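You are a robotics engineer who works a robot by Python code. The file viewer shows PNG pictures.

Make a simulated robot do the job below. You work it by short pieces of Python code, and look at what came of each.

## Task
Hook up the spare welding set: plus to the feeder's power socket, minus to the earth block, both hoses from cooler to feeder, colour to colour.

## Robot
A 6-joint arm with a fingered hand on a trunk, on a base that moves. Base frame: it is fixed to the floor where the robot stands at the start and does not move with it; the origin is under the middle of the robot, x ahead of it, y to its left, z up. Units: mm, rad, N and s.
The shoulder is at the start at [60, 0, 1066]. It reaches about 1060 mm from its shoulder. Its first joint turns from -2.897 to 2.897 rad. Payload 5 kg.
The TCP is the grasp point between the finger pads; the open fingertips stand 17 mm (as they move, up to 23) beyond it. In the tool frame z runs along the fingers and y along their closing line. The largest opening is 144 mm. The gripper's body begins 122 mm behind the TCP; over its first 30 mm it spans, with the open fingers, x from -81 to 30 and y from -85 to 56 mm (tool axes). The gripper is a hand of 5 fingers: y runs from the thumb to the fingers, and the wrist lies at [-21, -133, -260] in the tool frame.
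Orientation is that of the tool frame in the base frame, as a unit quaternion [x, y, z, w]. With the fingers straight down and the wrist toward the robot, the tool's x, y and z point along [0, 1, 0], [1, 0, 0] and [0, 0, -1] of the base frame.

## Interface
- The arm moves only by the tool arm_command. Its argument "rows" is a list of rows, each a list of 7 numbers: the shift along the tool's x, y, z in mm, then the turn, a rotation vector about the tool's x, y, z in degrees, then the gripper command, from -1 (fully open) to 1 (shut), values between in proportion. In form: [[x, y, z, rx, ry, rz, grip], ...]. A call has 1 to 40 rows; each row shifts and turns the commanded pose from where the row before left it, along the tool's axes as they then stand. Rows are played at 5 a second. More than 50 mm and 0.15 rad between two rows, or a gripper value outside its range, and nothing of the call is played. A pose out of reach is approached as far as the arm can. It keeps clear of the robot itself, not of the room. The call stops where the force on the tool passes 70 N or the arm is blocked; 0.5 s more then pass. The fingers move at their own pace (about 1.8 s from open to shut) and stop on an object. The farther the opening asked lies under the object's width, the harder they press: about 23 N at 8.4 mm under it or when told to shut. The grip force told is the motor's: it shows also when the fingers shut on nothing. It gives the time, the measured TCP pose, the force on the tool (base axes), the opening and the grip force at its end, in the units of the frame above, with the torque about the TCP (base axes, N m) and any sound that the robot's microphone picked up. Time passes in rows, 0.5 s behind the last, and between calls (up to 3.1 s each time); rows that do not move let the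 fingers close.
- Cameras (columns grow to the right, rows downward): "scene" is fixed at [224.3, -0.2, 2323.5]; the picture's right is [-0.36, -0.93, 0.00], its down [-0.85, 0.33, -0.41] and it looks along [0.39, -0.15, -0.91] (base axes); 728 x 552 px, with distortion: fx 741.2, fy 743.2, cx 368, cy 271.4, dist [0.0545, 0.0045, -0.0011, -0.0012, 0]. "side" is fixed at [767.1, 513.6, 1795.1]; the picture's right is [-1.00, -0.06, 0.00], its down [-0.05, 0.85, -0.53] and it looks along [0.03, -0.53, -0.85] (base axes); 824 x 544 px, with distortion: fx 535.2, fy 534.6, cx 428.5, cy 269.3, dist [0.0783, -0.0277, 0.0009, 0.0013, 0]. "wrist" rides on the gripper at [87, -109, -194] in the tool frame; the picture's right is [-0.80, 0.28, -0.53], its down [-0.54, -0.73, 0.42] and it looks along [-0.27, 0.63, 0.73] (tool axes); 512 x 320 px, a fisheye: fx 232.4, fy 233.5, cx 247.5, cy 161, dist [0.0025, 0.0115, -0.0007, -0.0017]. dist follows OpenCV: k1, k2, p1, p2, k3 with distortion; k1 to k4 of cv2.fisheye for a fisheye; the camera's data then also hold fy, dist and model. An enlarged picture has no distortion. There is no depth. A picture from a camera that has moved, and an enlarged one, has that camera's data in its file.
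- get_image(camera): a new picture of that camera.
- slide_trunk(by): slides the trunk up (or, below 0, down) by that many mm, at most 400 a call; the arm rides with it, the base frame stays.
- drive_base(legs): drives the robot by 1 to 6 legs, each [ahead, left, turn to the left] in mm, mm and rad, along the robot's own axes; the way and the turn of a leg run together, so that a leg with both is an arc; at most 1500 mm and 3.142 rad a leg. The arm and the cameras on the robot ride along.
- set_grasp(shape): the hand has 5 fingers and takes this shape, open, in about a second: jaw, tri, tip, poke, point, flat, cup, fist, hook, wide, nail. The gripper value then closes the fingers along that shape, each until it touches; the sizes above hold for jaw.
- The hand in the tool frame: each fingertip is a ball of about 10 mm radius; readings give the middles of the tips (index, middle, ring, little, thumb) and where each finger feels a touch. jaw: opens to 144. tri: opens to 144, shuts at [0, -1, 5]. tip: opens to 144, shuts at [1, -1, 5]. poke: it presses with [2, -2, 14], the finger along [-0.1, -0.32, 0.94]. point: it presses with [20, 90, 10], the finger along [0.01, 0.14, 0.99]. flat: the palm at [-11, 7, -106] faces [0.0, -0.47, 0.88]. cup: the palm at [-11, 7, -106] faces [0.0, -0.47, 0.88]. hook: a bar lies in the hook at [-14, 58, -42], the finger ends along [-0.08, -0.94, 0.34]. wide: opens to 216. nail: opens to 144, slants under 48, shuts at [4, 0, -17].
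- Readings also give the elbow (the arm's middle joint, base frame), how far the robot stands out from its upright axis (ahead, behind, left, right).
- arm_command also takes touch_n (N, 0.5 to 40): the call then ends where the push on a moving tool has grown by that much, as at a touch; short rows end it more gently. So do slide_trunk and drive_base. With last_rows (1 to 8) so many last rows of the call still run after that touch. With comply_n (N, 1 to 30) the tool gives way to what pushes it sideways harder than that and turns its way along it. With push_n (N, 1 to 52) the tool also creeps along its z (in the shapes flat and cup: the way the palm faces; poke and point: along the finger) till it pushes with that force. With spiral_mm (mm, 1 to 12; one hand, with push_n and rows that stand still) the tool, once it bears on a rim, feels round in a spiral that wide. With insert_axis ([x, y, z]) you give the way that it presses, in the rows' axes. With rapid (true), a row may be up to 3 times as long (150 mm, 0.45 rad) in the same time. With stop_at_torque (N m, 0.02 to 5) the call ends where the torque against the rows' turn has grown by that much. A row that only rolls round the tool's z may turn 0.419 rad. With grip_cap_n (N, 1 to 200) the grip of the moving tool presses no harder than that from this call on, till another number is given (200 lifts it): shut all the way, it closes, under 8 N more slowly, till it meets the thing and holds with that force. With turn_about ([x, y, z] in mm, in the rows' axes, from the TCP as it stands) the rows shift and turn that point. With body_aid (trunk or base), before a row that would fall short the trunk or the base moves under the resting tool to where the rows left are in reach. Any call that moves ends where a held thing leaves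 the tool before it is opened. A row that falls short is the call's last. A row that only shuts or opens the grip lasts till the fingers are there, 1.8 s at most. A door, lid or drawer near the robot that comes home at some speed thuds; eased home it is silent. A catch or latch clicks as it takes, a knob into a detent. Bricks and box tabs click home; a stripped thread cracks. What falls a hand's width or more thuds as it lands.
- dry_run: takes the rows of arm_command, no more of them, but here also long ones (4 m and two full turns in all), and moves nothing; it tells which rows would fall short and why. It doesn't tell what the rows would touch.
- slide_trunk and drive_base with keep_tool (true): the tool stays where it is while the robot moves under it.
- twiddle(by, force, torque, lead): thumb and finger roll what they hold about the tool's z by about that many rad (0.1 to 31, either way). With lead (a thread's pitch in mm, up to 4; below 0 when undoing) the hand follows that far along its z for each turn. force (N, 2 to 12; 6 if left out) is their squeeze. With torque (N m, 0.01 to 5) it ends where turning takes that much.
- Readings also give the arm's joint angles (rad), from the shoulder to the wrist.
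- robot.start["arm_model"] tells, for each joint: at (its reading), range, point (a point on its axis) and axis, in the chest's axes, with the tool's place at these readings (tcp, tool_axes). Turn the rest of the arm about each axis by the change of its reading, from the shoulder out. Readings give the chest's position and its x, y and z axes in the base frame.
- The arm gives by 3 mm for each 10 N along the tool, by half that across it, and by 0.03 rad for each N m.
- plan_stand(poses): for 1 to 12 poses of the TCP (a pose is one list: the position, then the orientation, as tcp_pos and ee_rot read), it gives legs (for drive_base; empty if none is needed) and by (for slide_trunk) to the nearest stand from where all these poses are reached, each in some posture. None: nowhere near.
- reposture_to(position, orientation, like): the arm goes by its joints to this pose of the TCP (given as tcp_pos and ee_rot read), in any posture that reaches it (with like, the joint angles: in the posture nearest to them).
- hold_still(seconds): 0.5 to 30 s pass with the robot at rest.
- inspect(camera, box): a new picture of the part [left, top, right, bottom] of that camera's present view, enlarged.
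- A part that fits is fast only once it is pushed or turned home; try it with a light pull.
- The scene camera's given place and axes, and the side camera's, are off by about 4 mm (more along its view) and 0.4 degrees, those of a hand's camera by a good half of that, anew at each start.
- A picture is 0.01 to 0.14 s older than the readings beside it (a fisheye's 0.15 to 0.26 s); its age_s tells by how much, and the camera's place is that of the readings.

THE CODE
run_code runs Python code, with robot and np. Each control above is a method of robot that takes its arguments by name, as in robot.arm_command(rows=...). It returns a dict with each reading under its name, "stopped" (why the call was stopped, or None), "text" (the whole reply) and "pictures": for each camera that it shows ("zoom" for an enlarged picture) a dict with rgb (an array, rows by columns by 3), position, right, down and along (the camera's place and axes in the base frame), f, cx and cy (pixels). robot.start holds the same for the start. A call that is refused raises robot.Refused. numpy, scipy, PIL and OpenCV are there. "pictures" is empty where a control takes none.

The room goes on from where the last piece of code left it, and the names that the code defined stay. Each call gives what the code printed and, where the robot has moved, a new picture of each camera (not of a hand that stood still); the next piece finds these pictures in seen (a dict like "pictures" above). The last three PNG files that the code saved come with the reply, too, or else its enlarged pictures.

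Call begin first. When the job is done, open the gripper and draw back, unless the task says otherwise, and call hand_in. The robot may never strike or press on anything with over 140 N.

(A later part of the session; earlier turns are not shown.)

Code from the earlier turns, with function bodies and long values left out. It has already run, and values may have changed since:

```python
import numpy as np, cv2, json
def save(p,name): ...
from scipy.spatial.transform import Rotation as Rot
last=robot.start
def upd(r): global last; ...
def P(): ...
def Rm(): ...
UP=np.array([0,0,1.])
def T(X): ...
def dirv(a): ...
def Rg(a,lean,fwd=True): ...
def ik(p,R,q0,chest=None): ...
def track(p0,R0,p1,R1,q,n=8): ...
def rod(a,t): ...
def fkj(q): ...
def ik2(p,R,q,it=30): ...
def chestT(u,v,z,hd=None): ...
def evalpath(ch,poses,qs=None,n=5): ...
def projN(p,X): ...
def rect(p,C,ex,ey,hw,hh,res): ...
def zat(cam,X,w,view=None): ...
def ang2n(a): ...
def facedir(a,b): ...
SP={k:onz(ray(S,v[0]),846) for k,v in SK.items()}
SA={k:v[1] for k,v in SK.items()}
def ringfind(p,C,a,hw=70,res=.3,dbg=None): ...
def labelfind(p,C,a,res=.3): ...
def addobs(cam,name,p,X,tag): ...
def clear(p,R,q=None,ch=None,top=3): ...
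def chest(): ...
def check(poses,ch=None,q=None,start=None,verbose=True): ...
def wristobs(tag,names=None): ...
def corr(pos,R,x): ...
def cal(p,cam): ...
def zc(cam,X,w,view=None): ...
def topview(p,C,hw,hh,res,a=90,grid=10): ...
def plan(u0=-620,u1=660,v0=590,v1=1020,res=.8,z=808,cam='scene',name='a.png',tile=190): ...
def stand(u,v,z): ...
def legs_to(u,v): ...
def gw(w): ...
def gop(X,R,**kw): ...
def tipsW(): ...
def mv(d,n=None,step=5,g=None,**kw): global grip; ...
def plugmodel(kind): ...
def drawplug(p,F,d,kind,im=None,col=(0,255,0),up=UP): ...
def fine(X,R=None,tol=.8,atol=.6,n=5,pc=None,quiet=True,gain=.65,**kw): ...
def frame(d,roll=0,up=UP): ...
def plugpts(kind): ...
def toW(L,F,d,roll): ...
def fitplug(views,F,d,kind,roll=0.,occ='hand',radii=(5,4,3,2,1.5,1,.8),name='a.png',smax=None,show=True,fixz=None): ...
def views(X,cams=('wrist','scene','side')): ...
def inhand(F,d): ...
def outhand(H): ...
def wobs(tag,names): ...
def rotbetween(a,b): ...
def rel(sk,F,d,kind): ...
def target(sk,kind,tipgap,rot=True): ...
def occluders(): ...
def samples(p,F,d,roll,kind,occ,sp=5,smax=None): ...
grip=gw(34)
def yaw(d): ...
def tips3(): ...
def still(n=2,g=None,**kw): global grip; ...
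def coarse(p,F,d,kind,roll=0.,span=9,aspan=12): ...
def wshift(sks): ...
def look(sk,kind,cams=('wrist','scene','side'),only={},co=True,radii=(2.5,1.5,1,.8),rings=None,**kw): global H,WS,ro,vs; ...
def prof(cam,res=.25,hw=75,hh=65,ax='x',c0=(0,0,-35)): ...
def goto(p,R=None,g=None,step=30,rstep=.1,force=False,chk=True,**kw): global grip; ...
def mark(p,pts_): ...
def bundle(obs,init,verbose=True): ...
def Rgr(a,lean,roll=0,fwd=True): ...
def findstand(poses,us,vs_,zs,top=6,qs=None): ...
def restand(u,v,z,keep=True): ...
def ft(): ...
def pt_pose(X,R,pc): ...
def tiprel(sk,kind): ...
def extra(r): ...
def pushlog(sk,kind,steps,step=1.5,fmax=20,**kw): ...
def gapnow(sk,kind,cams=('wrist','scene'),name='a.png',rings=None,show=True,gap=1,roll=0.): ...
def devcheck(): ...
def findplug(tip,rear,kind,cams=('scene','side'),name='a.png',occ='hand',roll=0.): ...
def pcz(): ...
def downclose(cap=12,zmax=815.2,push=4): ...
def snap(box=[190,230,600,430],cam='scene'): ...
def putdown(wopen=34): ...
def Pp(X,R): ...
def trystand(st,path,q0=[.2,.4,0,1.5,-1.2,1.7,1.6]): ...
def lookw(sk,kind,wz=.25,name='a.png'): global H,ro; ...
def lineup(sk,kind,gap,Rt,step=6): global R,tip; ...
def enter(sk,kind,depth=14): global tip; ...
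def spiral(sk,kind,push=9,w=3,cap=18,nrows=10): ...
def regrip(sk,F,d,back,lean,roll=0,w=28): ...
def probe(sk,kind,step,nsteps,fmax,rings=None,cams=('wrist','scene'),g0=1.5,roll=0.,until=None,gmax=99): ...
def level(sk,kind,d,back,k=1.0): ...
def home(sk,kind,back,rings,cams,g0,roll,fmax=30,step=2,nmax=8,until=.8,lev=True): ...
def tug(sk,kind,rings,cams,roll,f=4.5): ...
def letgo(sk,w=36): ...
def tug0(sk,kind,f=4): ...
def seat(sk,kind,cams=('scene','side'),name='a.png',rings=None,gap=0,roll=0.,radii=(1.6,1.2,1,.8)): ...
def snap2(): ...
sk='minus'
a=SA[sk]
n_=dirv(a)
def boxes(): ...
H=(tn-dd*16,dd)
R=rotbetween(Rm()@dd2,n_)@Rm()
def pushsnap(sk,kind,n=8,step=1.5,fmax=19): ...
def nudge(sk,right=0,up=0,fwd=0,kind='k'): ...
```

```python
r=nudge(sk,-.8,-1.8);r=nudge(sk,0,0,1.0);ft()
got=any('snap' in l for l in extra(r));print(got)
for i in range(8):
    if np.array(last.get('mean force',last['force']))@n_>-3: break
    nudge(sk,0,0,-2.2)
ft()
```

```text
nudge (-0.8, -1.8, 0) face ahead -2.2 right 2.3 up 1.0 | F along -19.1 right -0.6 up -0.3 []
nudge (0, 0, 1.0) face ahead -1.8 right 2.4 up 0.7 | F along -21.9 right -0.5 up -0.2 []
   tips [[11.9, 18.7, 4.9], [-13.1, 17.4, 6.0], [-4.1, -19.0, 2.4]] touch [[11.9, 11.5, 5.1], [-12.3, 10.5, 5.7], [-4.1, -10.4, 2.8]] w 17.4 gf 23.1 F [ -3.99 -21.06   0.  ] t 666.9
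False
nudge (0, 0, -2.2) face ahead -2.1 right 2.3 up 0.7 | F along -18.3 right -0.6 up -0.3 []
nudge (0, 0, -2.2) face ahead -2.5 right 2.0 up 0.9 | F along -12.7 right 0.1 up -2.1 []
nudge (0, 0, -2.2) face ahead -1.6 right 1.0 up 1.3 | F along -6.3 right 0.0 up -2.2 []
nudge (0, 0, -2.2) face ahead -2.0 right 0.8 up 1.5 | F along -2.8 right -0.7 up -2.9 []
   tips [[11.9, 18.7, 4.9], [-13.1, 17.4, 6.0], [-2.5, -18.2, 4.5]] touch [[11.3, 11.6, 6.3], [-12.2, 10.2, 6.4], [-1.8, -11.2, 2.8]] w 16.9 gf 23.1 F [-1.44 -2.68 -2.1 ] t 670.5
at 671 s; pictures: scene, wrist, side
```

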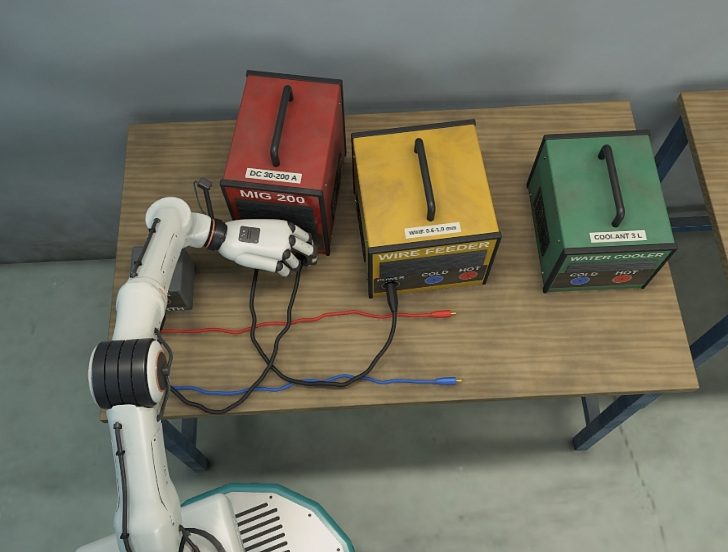

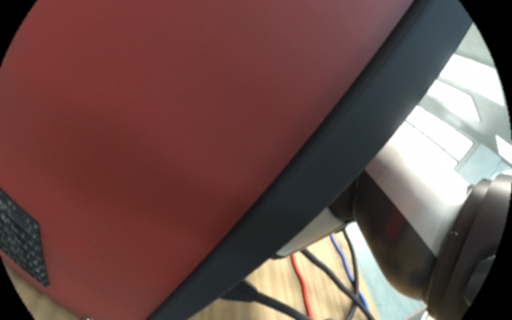

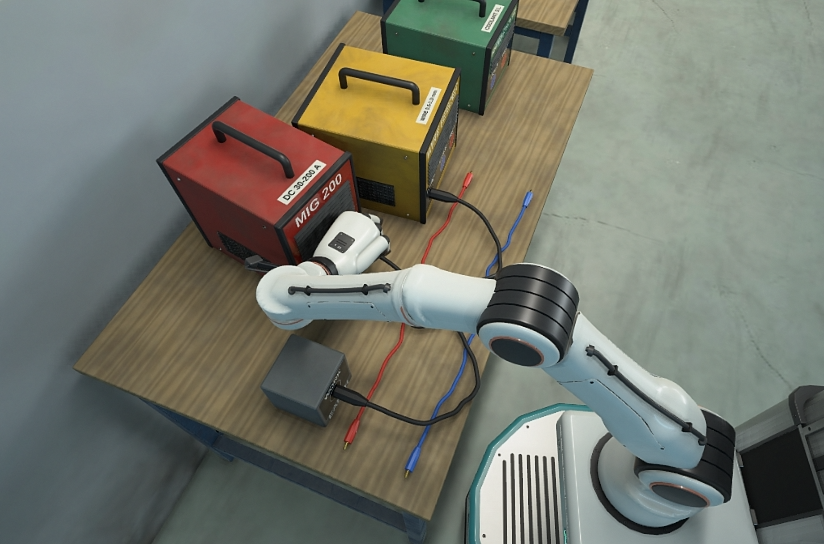

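```python
nudge(sk,0.3,-1.5,0)
still(2,gw(23));print(extra(last));still(3,gw(33));ft()
mv(-Rm()[:,2]*25-n_*4,step=5);mv(-n_*55+UP*25,step=10)
gop(SP[sk]-n_*130+UP*60,Rgr(a,27,15),step=15,rstep=.07)
F,d,ro,vs=seat(sk,'k',cams=('scene','side','wrist'),gap=3,roll=np.radians(-15),radii=(3,2,1.2,.8))
```

```text
nudge (0.3, -1.5, 0) face ahead -1.6 right 0.6 up 0.8 | F along -2.6 right -0.2 up -1.2 []
[]
   tips [[13.9, 25.5, 5.2], [-11.7, 26.0, 5.4], [-0.3, -28.4, 4.4]] touch [] w 34.2 gf 0.1 F [-0.6  -0.09 -0.2 ] t 673.6
at [-199.82  924.34  884.4 ] F [-0.22 -0.28 -0.1 ] w 34.2 gf 0.1 stop None
at [-210.76  871.26  910.  ] F [-1.05 -0.66 -0.8 ] w 34.2 gf 0.0 stop None
at [-205.51  837.96  926.4 ] err [0.11 0.19 2.09] aerr [-0.06 -0.07 -0.26] F [ 0.15 -0.48  0.8 ] w 34.2 gf 0.1
fit F [-180.42  964.75  859.69] yaw 81.2 pitch 1.0 roll -14.6 good 0.92
  tip right -0.1 up -0.0 ahead 13.2 | face right 0.4 up -0.3 ahead -2.8 | dir right -1.7 up 1.0 deg
at 679 s; pictures: scene, wrist, side, a.png
```

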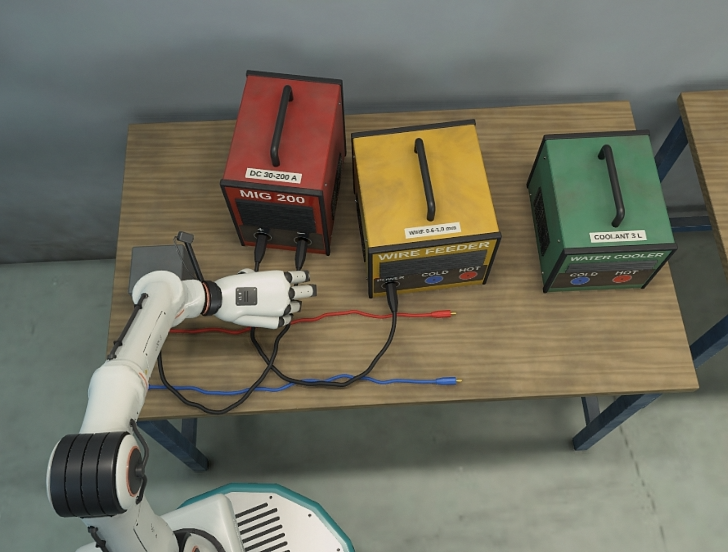

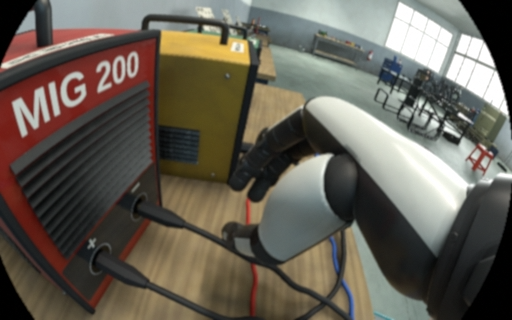

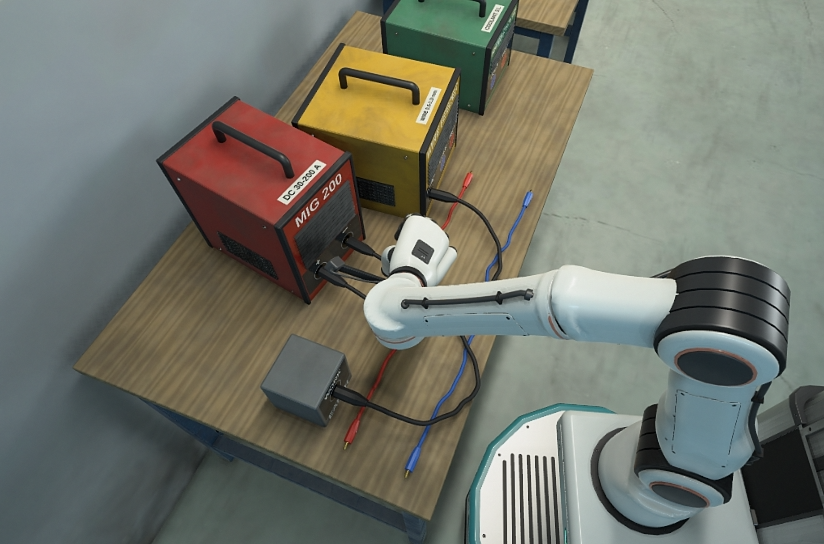

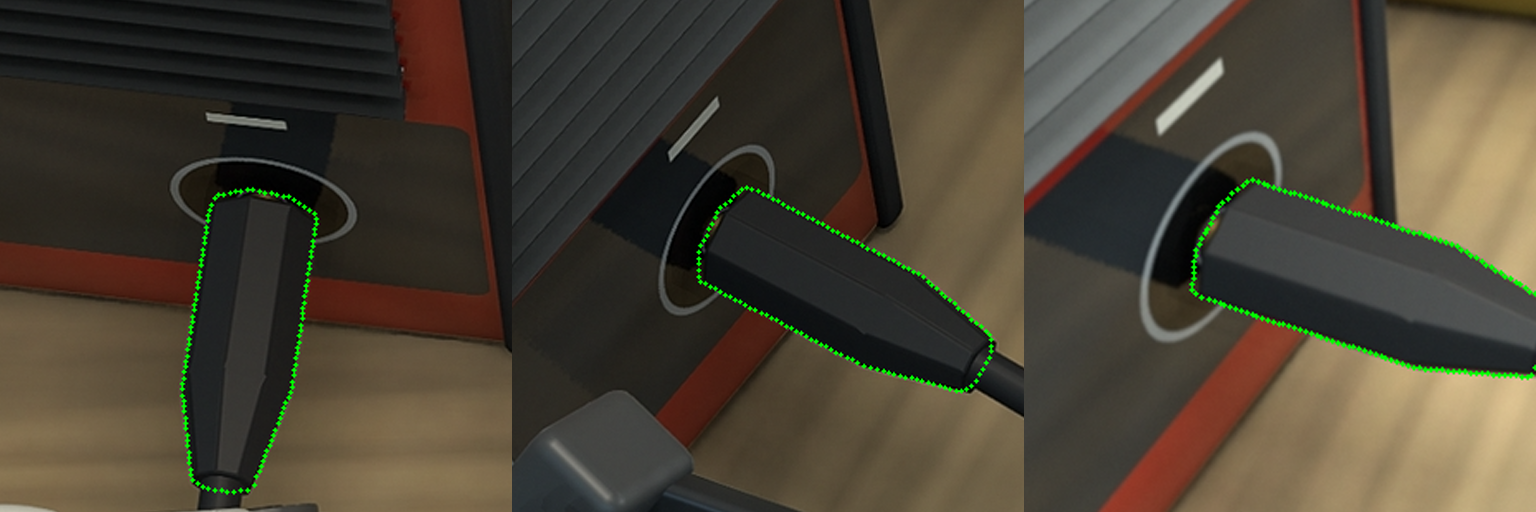

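```python
upd(robot.set_grasp(shape='tip'));grip=-1;still(4,gw(30));ft()
regrip(sk,F,d,53,27,12,w=30);H=inhand(F,d)
print(clear(P(),Rm()))
F,d,ro=gapnow(sk,'k',gap=2.8,roll=ro)
```

```text
tips [[0.3, 24.6, 6.4], [-12.4, -4.4, -65.8], [0.5, -25.9, 5.4]] touch [] w 28.7 gf 0.0 F [ 0.35  0.85 -0.2 ] t 683.0
at [-194.68  893.62  907.3 ] err [-2.11 -1.92 -0.43] aerr [-0.12 -0.18  0.01] F [0.38 0.12 0.  ] w 29.0 gf 0.0
fine: err [-0.23  0.5  -1.12] aerr [-0.01 -0.16  0.03] F [-0.64 -0.63  0.1 ] n 1
fine: err [-0.39 -0.28  0.88] aerr [-0.01 -0.16  0.03] F [-0.41  0.29 -0.8 ] n 4
   tips [[2.1, 15.7, 5.9], [-12.3, -3.9, -82.2], [-0.2, -17.7, 4.0]] touch [[3.2, 9.4, 5.7], [2.1, -9.4, 3.7]] w 14.1 gf 15.5 F [-0.24 -1.86 -1.  ] t 692.2
[(49, 'cam', 'migg'), (55, 'cam', 'mig'), (76, 'thM', 'table')]
fit F [-179.81  964.3   859.04] yaw 77.3 pitch -2.9 roll -14.1 good 0.91
  tip right 1.6 up -1.8 ahead 12.8 | face right 1.1 up -1.0 ahead -3.1 | dir right 2.1 up -2.9 deg
at 692 s; pictures: scene, wrist, side, a.png
```

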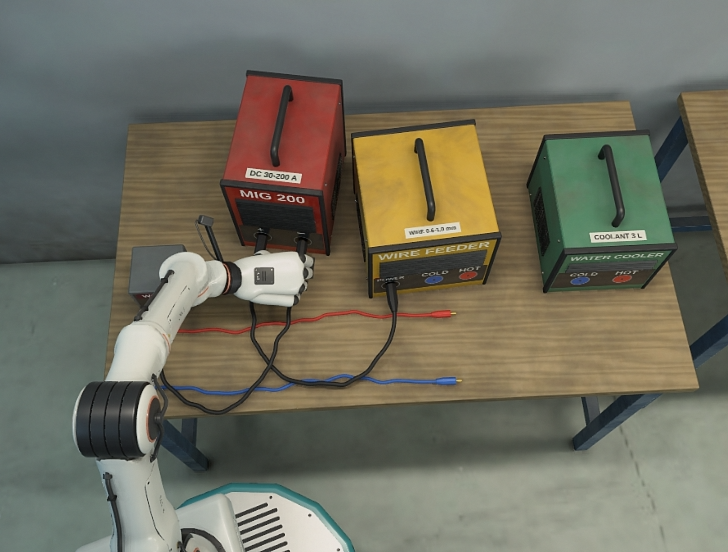

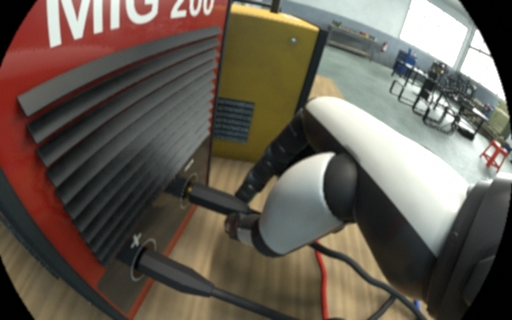

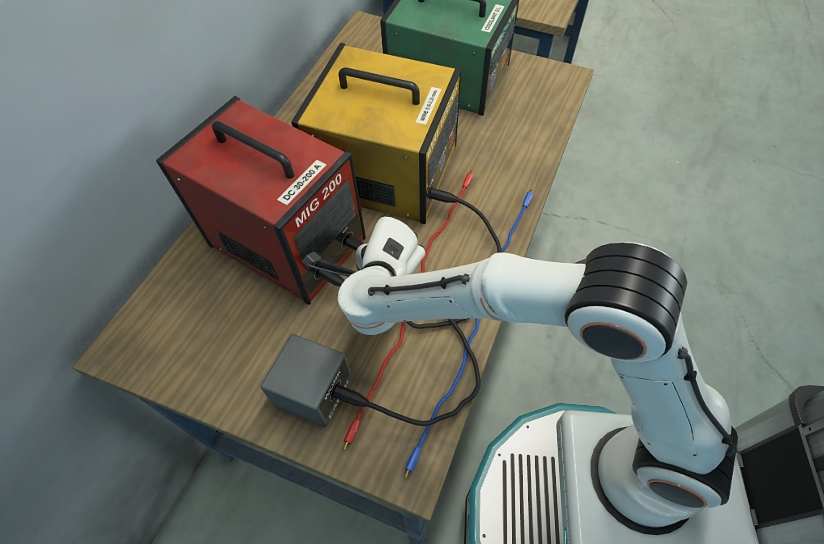

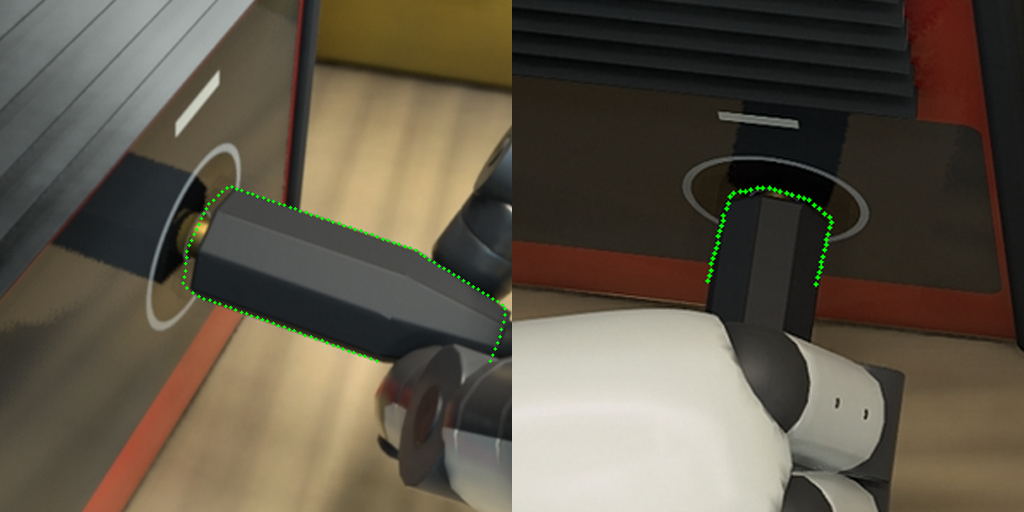

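```python
g_,ro=home(sk,'k',53,[sk],('wrist','scene'),3,ro,fmax=30,step=2.5,nmax=9);ft()
```

```text
fit F [-179.77  964.22  858.92] yaw 77.2 pitch -3.1 roll -14.3 good 0.92
  tip right 1.7 up -1.9 ahead 12.8 | face right 1.1 up -1.1 ahead -3.2 | dir right 2.3 up -3.1 deg
level by [ 1.65 -0.31 -2.27] F [-2.87 -4.49  1.97] []
face ahead -1.7 right 2.3 up -3.0 | F along -10.3 right -1.8 up 1.9 gf 22.8 tipx [3.1, -12.9, -0.2] []
fit F [-179.53  964.41  858.88] yaw 77.7 pitch -3.3 roll -14.6 good 0.91
  tip right 1.8 up -2.0 ahead 13.0 | face right 1.3 up -1.1 ahead -3.0 | dir right 1.7 up -3.3 deg
level by [ 1.24 -0.23 -2.45] F [-5.5  -9.16  3.79] []
face ahead -2.8 right 1.5 up -4.2 | F along -13.5 right -4.1 up 5.6 gf 23.3 tipx [0.4, -12.9, -1.0] []
fit F [-179.65  964.94  858.86] yaw 79.6 pitch -0.2 roll -12.4 good 0.93
  tip right 1.1 up -1.2 ahead 13.5 | face right 1.1 up -1.1 ahead -2.5 | dir right -0.1 up -0.2 deg
face ahead -2.2 right 1.6 up -4.4 | F along -18.1 right -4.8 up 6.5 gf 23.1 tipx [0.4, -12.0, -2.0] []
fit F [-179.81  965.22  859.13] yaw 80.1 pitch 0.8 roll -12.4 good 0.95
  tip right 0.7 up -0.7 ahead 13.8 | face right 0.9 up -0.9 ahead -2.2 | dir right -0.7 up 0.8 deg
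level by [-0.48  0.09  0.59] F [ -6.32 -16.89   5.18] []
face ahead -1.9 right 2.4 up -3.8 | F along -22.3 right -2.6 up 5.2 gf 23.0 tipx [0.4, -12.0, -2.0] []
fit F [-179.68  965.    858.9 ] yaw 79.4 pitch -0.5 roll -12.4 good 0.93
  tip right 1.1 up -1.3 ahead 13.6 | face right 1.1 up -1.1 ahead -2.4 | dir right 0.1 up -0.5 deg
face ahead -0.1 right 2.5 up -5.0 | F along -28.1 right -3.0 up 5.4 gf 22.7 tipx [0.4, -12.0, -3.3] []
fit F [-179.6   964.74  858.87] yaw 78.7 pitch -1.5 roll -11.3 good 0.91
  tip right 1.4 up -1.6 ahead 13.3 | face right 1.2 up -1.1 ahead -2.7 | dir right 0.8 up -1.5 deg
level by [ 0.55 -0.1  -1.14] F [-11.05 -25.9    6.45] []
face ahead 0.3 right 3.0 up -3.9 | F along -30.2 right -5.4 up 7.2 gf 22.9 tipx [0.4, -12.0, -4.6] []
fit F [-179.42  964.67  858.61] yaw 77.5 pitch -3.0 roll -9.8 good 0.91
  tip right 1.9 up -2.2 ahead 13.3 | face right 1.4 up -1.4 ahead -2.7 | dir right 1.9 up -3.0 deg
   tips [[0.4, 15.5, 5.1], [-12.0, -3.4, -83.3], [-4.6, -17.3, 3.6]] touch [[2.4, 8.3, 5.1], [-1.0, -9.4, 2.4]] w 14.3 gf 22.9 F [-10.84 -28.44   7.2 ] t 701.3
at 701 s; pictures: scene, wrist, side, a.png
```

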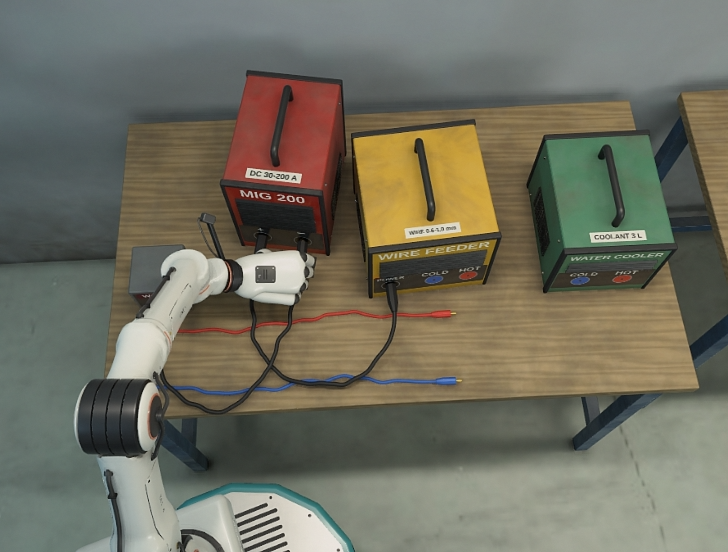

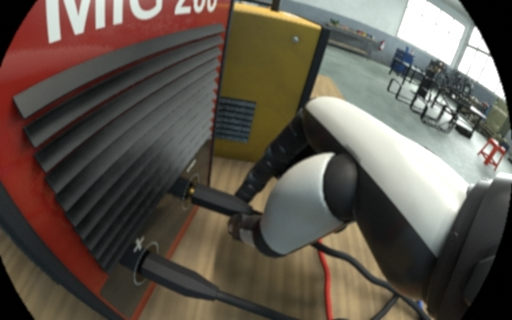

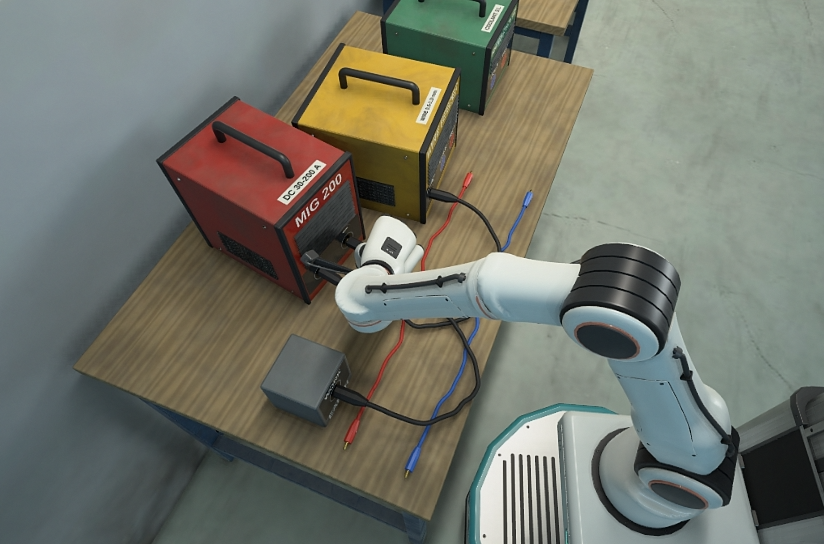

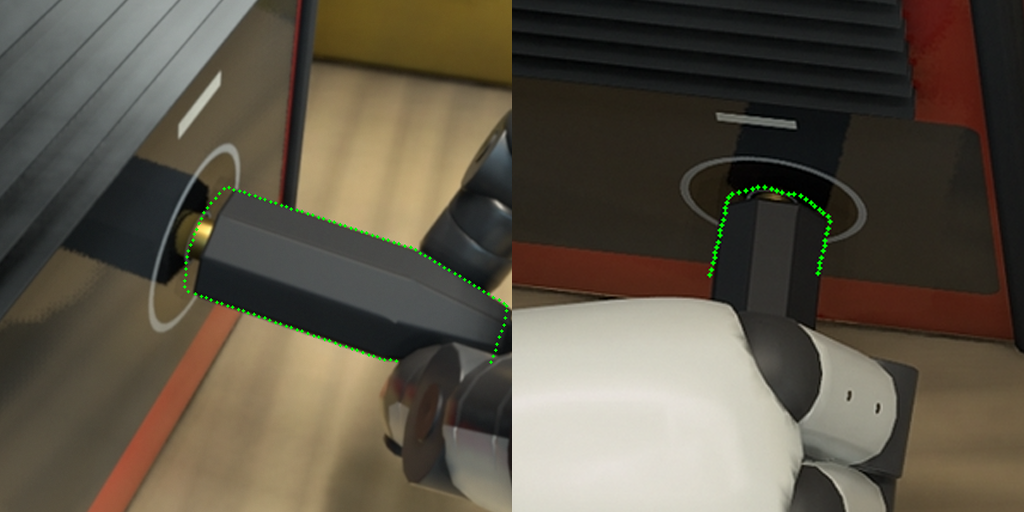

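```python
def fsk(sk):
    f=np.array(last.get('mean force',last['force']));return np.array([f@dirv(SA[sk]),f@dirv(SA[sk]-90),f[2]])
for i in range(3): nudge(sk,-.5,.8,-2.5)
for i in range(4):
    f=fsk(sk)
    if abs(f[1])<.6 and abs(f[2]+.8)<.6: break
    nudge(sk,float(np.clip(f[1]*.6,-1.5,1.5)),float(np.clip((f[2]+.8)*.6,-1.5,1.5)),0)
ft()
F,d,ro=gapnow(sk,'k',gap=4,roll=ro)
save(zc('wrist',SP[sk]-n_*5,50),'b.png')
```

```text
nudge (-0.5, 0.8, -2.5) face ahead 0.2 right 2.9 up -4.1 | F along -27.1 right -3.6 up 6.8 []
nudge (-0.5, 0.8, -2.5) face ahead -0.3 right 2.6 up -3.8 | F along -19.8 right -3.0 up 4.7 []
nudge (-0.5, 0.8, -2.5) face ahead -1.0 right 2.7 up -3.5 | F along -15.5 right -1.2 up 2.8 []
nudge (-0.7404970737238359, 1.5, 0) face ahead -1.1 right 2.5 up -3.0 | F along -12.9 right 0.3 up 1.4 []
nudge (0.1527302373104272, 1.3139999999999998, 0) face ahead -0.8 right 1.6 up -2.7 | F along -14.7 right 1.3 up 0.3 []
nudge (0.7539528796286604, 0.684, 0) face ahead -0.8 right 1.7 up -2.4 | F along -14.6 right 0.7 up -0.3 []
nudge (0.41884296410705435, 0.306, 0) face ahead -0.2 right 2.4 up -2.2 | F along -15.1 right -0.5 up -0.2 []
   tips [[1.0, 15.5, 5.0], [-12.0, -3.4, -83.3], [-2.7, -16.6, 4.3]] touch [[3.8, 8.4, 5.3], [-0.8, -10.2, 3.4]] w 13.7 gf 22.1 F [ -3.49 -13.86   0.4 ] t 707.6
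fit F [-180.46  963.71  860.14] yaw 84.4 pitch 3.7 roll -11.8 good 0.96
  tip right -0.9 up 1.2 ahead 12.1 | face right 0.5 up 0.1 ahead -3.8 | dir right -5.0 up 3.7 deg
at 708 s; pictures: scene, wrist, side, a.png, b.png
```

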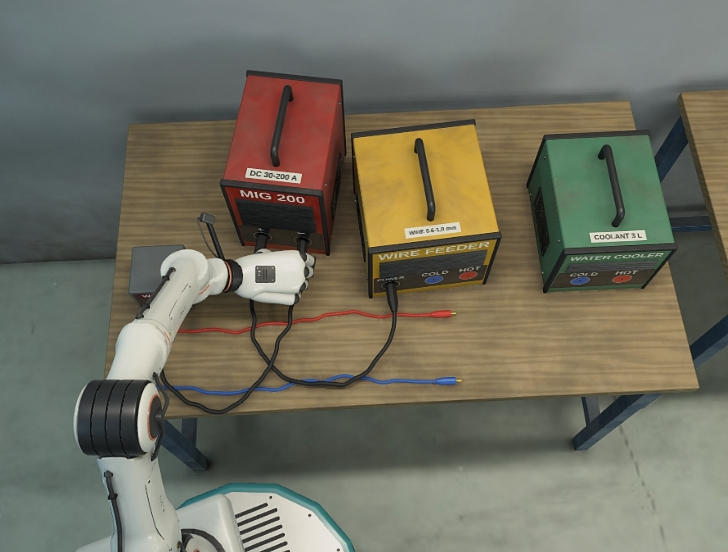

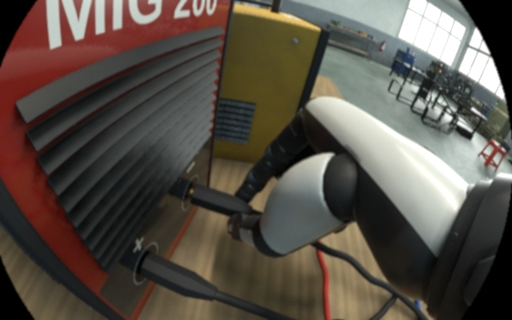

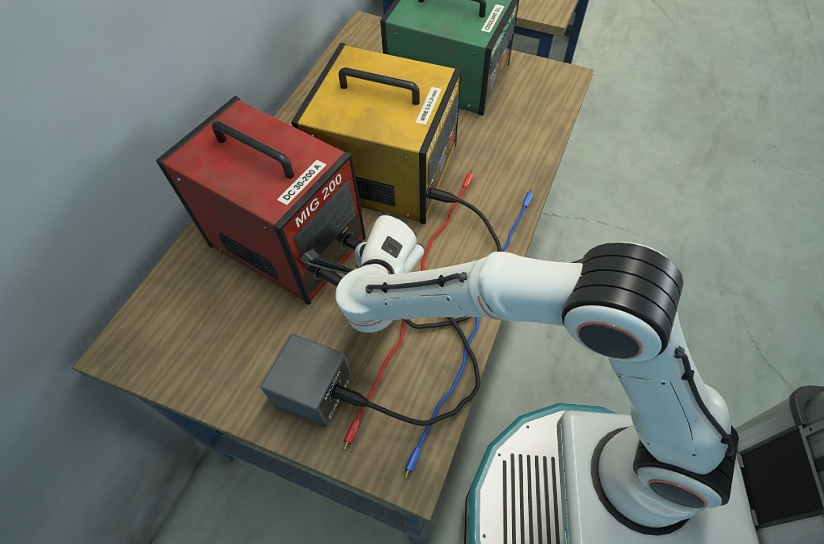

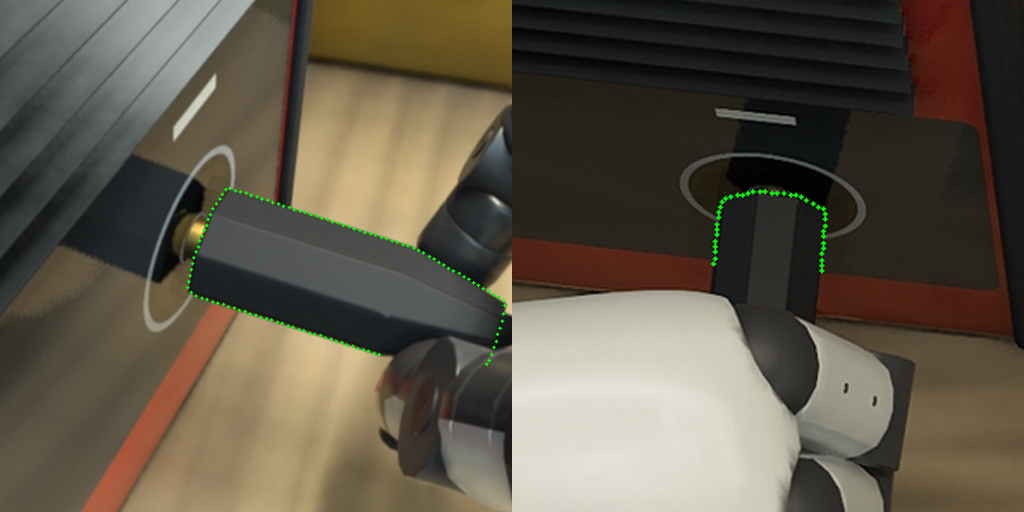

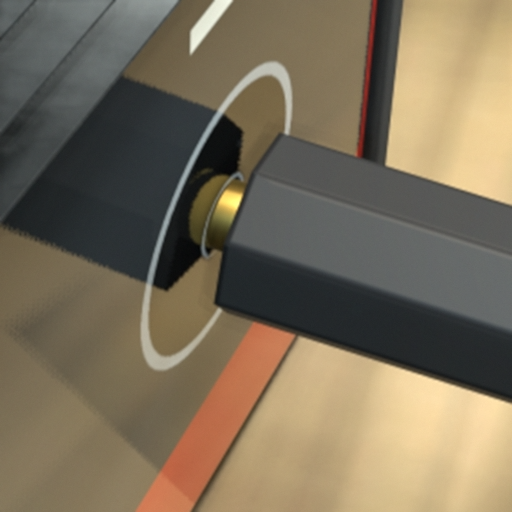

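```python
nudge(sk,-1.8,1.4,-1.0);nudge(sk,-1.8,1.4,0)
F,d,ro=gapnow(sk,'k',gap=3.8,roll=ro);ft()
save(zc('wrist',SP[sk]-n_*5,50),'b.png')
```

```text
nudge (-1.8, 1.4, -1.0) face ahead -1.8 right 1.4 up -1.0 | F along -12.0 right 1.8 up -0.5 []
nudge (-1.8, 1.4, 0) face ahead -1.2 right 0.4 up 0.2 | F along -11.7 right 3.2 up -1.2 []
fit F [-180.62  964.03  860.49] yaw 82.9 pitch 1.7 roll -12.0 good 0.95
  tip right -0.7 up 0.9 ahead 12.4 | face right 0.3 up 0.5 ahead -3.5 | dir right -3.5 up 1.7 deg
   tips [[1.0, 15.5, 5.0], [-12.0, -3.4, -83.3], [-2.7, -16.6, 4.3]] touch [[2.9, 9.8, 6.1], [-0.3, -9.1, 4.3]] w 13.6 gf 23.0 F [  0.58 -11.48  -1.7 ] t 709.4
at 709 s; pictures: scene, wrist, side, a.png, b.png
```

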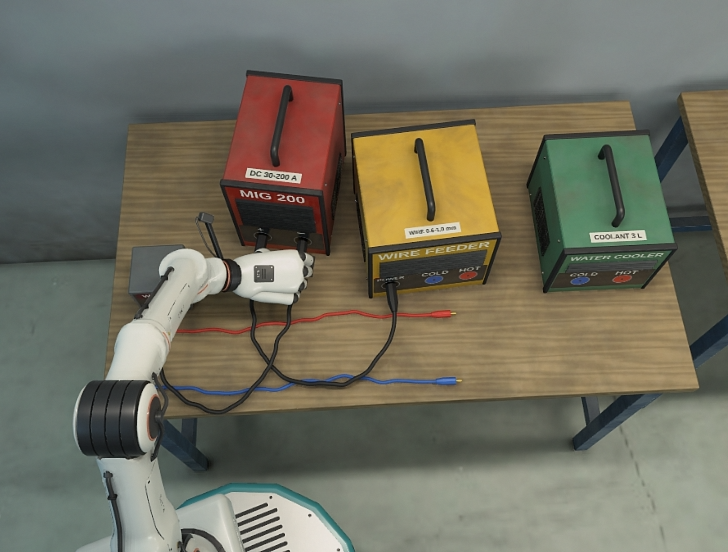

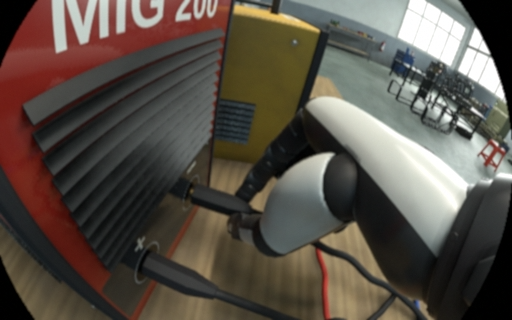

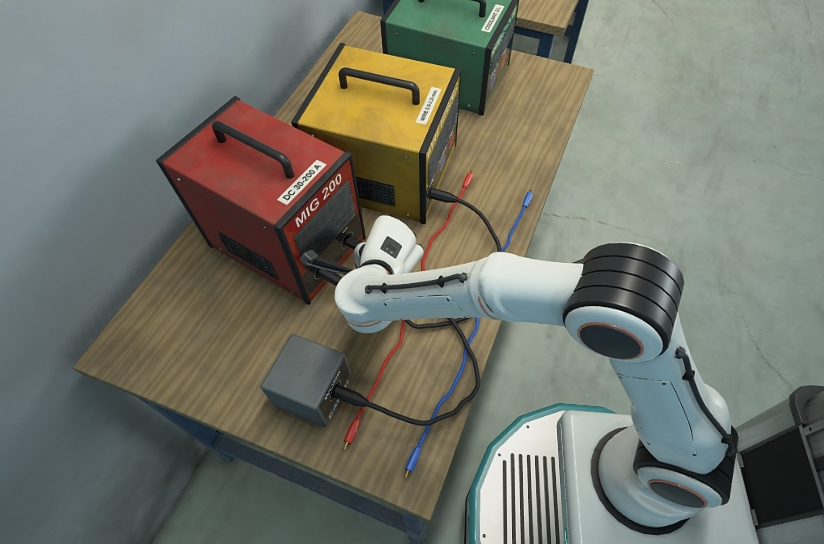

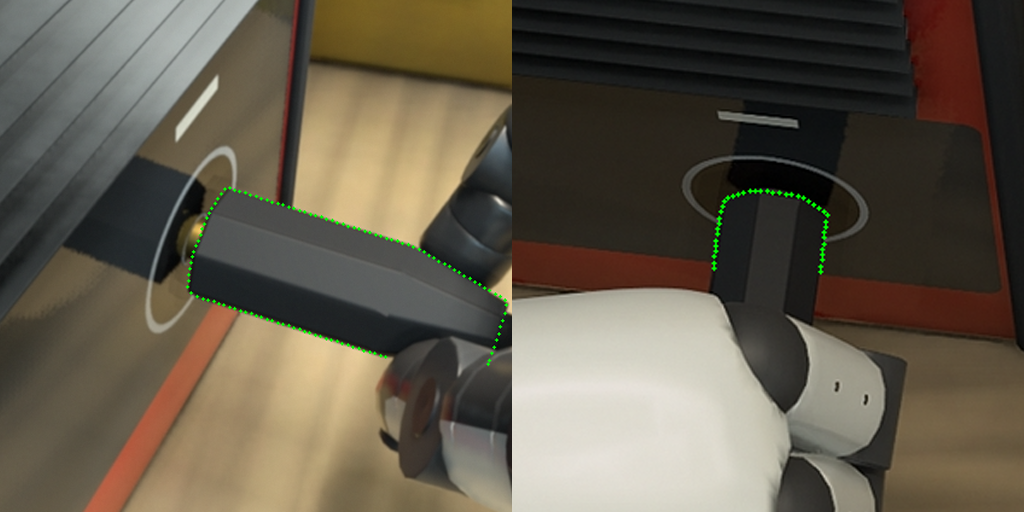

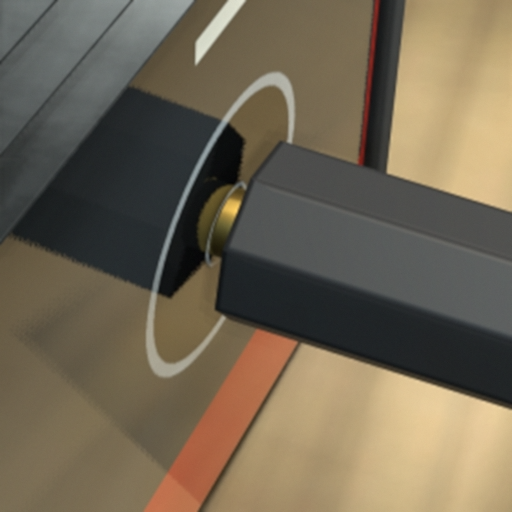

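```python
devcheck()
def snapped(r): return any('snap' in l or 'click' in l for l in extra(r))
def wiggle(sk,f=18,amp=2.,cyc=1,pts=((-1,0),(0,1),(1,0),(0,-1))):
    cur=np.zeros(2)
    for c in range(cyc):
        for p_ in list(pts)+[(0,0)]:
            t=np.array(p_)*amp;dl=t-cur;cur=t
            fw=float(np.clip((f+fsk(sk)[0])/2.5,-2,2))
            r=nudge(sk,round(float(dl[0]),1),round(float(dl[1]),1),round(fw,1))
            if snapped(r): return True
            if r['stopped']: return False
    return False
print(wiggle(sk,20,2.));ft()
F,d,ro=gapnow(sk,'k',gap=3.,roll=ro)
save(zc('wrist',SP[sk]-n_*5,50),'b.png')
```

```text
lmig moved [0.09 0.01 0.  ] angle 79.6 109.8 21.9
lfeed moved [-0.09  0.05  0.  ] angle 94.3 109.9 22.1
lcool moved [ 0.03 -0.05  0.  ] angle 89.5 110.2 22.2
nudge (-2.0, 0.0, 2.0) face ahead -0.0 right -1.3 up -1.4 | F along -12.2 right 3.8 up -0.8 []
nudge (2.0, 2.0, 2.0) face ahead 3.4 right -0.2 up 0.7 | F along -12.5 right 2.4 up -2.0 ['heard: snap']
True
   tips [[1.0, 15.5, 5.0], [-12.0, -3.4, -83.3], [-3.1, -17.6, 4.5]] touch [[2.5, 10.1, 6.2], [0.1, -8.8, 3.5]] w 13.6 gf 23.1 F [ -0.32 -13.56  -2.9 ] t 711.3
fit F [-180.16  967.18  860.64] yaw 82.1 pitch 0.6 roll -11.8 good 0.98
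  tip right -0.5 up 0.8 ahead 15.6 | face right 0.2 up 0.6 ahead -0.4 | dir right -2.6 up 0.6 deg
at 711 s; pictures: scene, wrist, side, a.png, b.png
```

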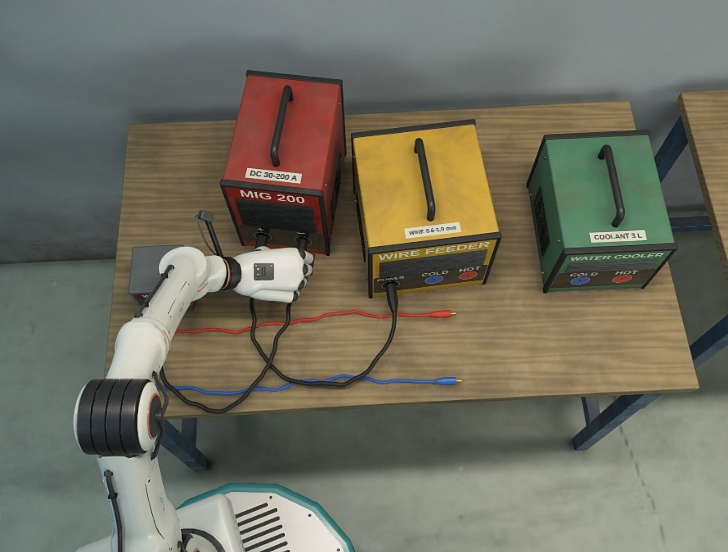

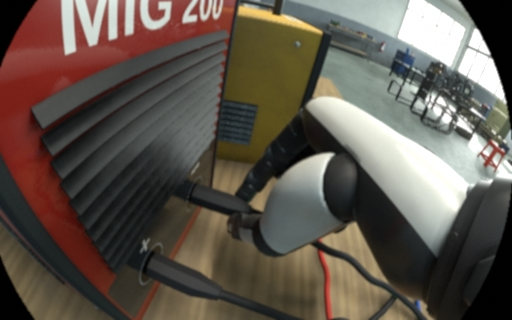

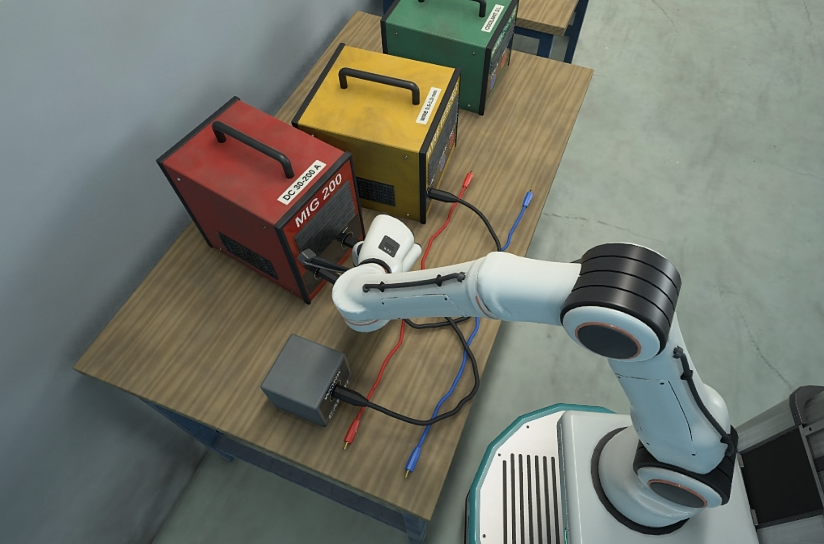

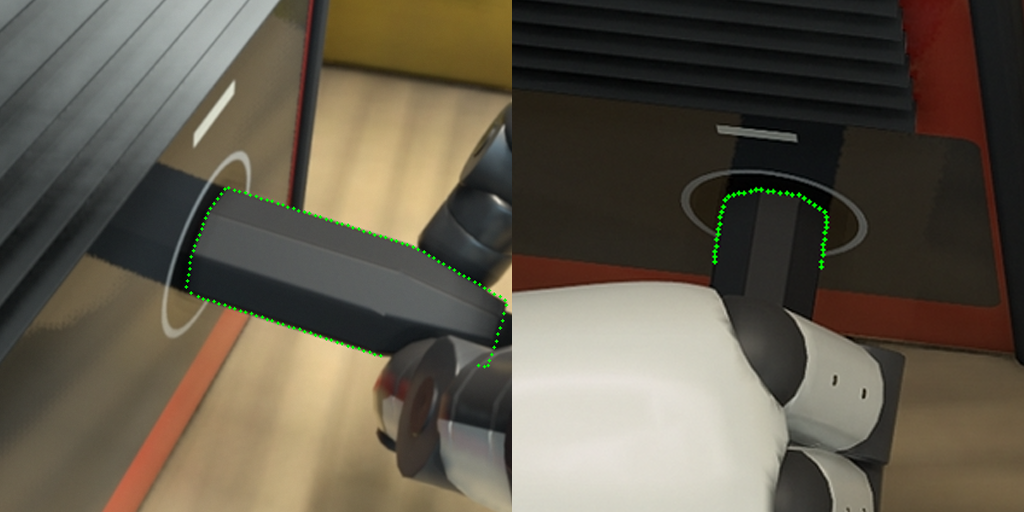

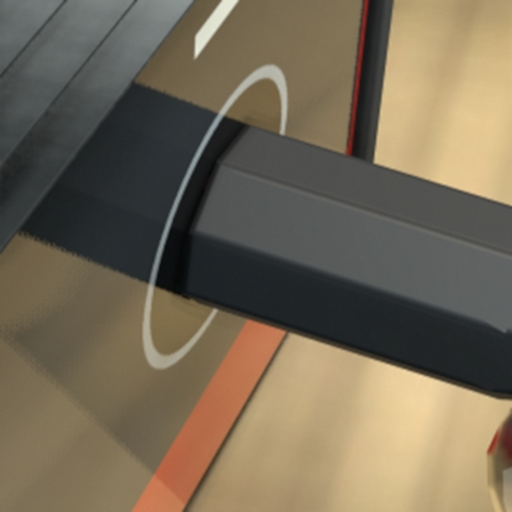

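```python
nudge(sk,.8,-.5,1.5);tug0(sk,'k');letgo(sk)
gop(SP[sk]-n_*160+UP*110,Rgr(a,20,5),step=15,rstep=.07)
F,d,ro,vs=seat(sk,'k',cams=('scene','side','wrist'),gap=0,roll=ro)
plan(name='b.png')
```

```text
nudge (0.8, -0.5, 1.5) face ahead 3.7 right 0.2 up 0.3 | F along -14.8 right 0.6 up -2.4 []
face ahead 3.4 right 0.1 up 0.7 | F along -10.8 right -0.0 up -3.2 gf 23.2 tipx [1.0, -12.0, -3.1] []
face ahead 2.7 right -0.9 up 2.0 | F along -5.5 right 1.4 up -3.3 gf 23.2 tipx [1.0, -12.0, -1.9] []
face ahead 2.2 right -0.7 up 1.6 | F along -0.7 right 2.4 up -3.0 gf 23.1 tipx [1.7, -12.0, -1.9] []
face ahead 2.1 right -0.6 up 1.6 | F along 1.4 right 0.9 up -3.4 gf 22.4 tipx [1.7, -12.0, -1.9] []
face ahead 1.9 right -0.4 up 1.8 | F along 2.7 right 0.9 up -4.8 gf 22.7 tipx [1.7, -12.0, -1.9] []
face ahead 0.8 right 0.3 up 2.7 | F along 8.2 right 1.0 up -5.3 gf 23.2 tipx [0.7, -12.0, -1.9] []
face ahead 1.1 right 0.5 up 2.6 | F along 4.5 right 1.8 up -3.2 gf 23.5 tipx [0.7, -12.0, -1.9] []
[]
at [-191.46  904.76  898.9 ] F [-0.29 -0.09  0.4 ] w 37.5 gf 0.0 stop None
at [-197.27  880.9   937.7 ] F [ 0.35 -0.1   0.  ] w 37.5 gf 0.1 stop None
at [-211.27  807.49  974.7 ] err [-1.   -1.21  0.01] aerr [0.14 0.03 0.18] F [-0.12  0.38  0.2 ] w 37.9 gf 0.1
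fit F [-179.88  967.3   858.89] yaw 80.4 pitch -0.3 roll -11.8 good 0.98
  tip right 0.2 up -1.2 ahead 15.8 | face right 0.4 up -1.1 ahead -0.2 | dir right -1.0 up -0.3 deg
at 727 s; pictures: scene, wrist, side, a.png, b.png
```

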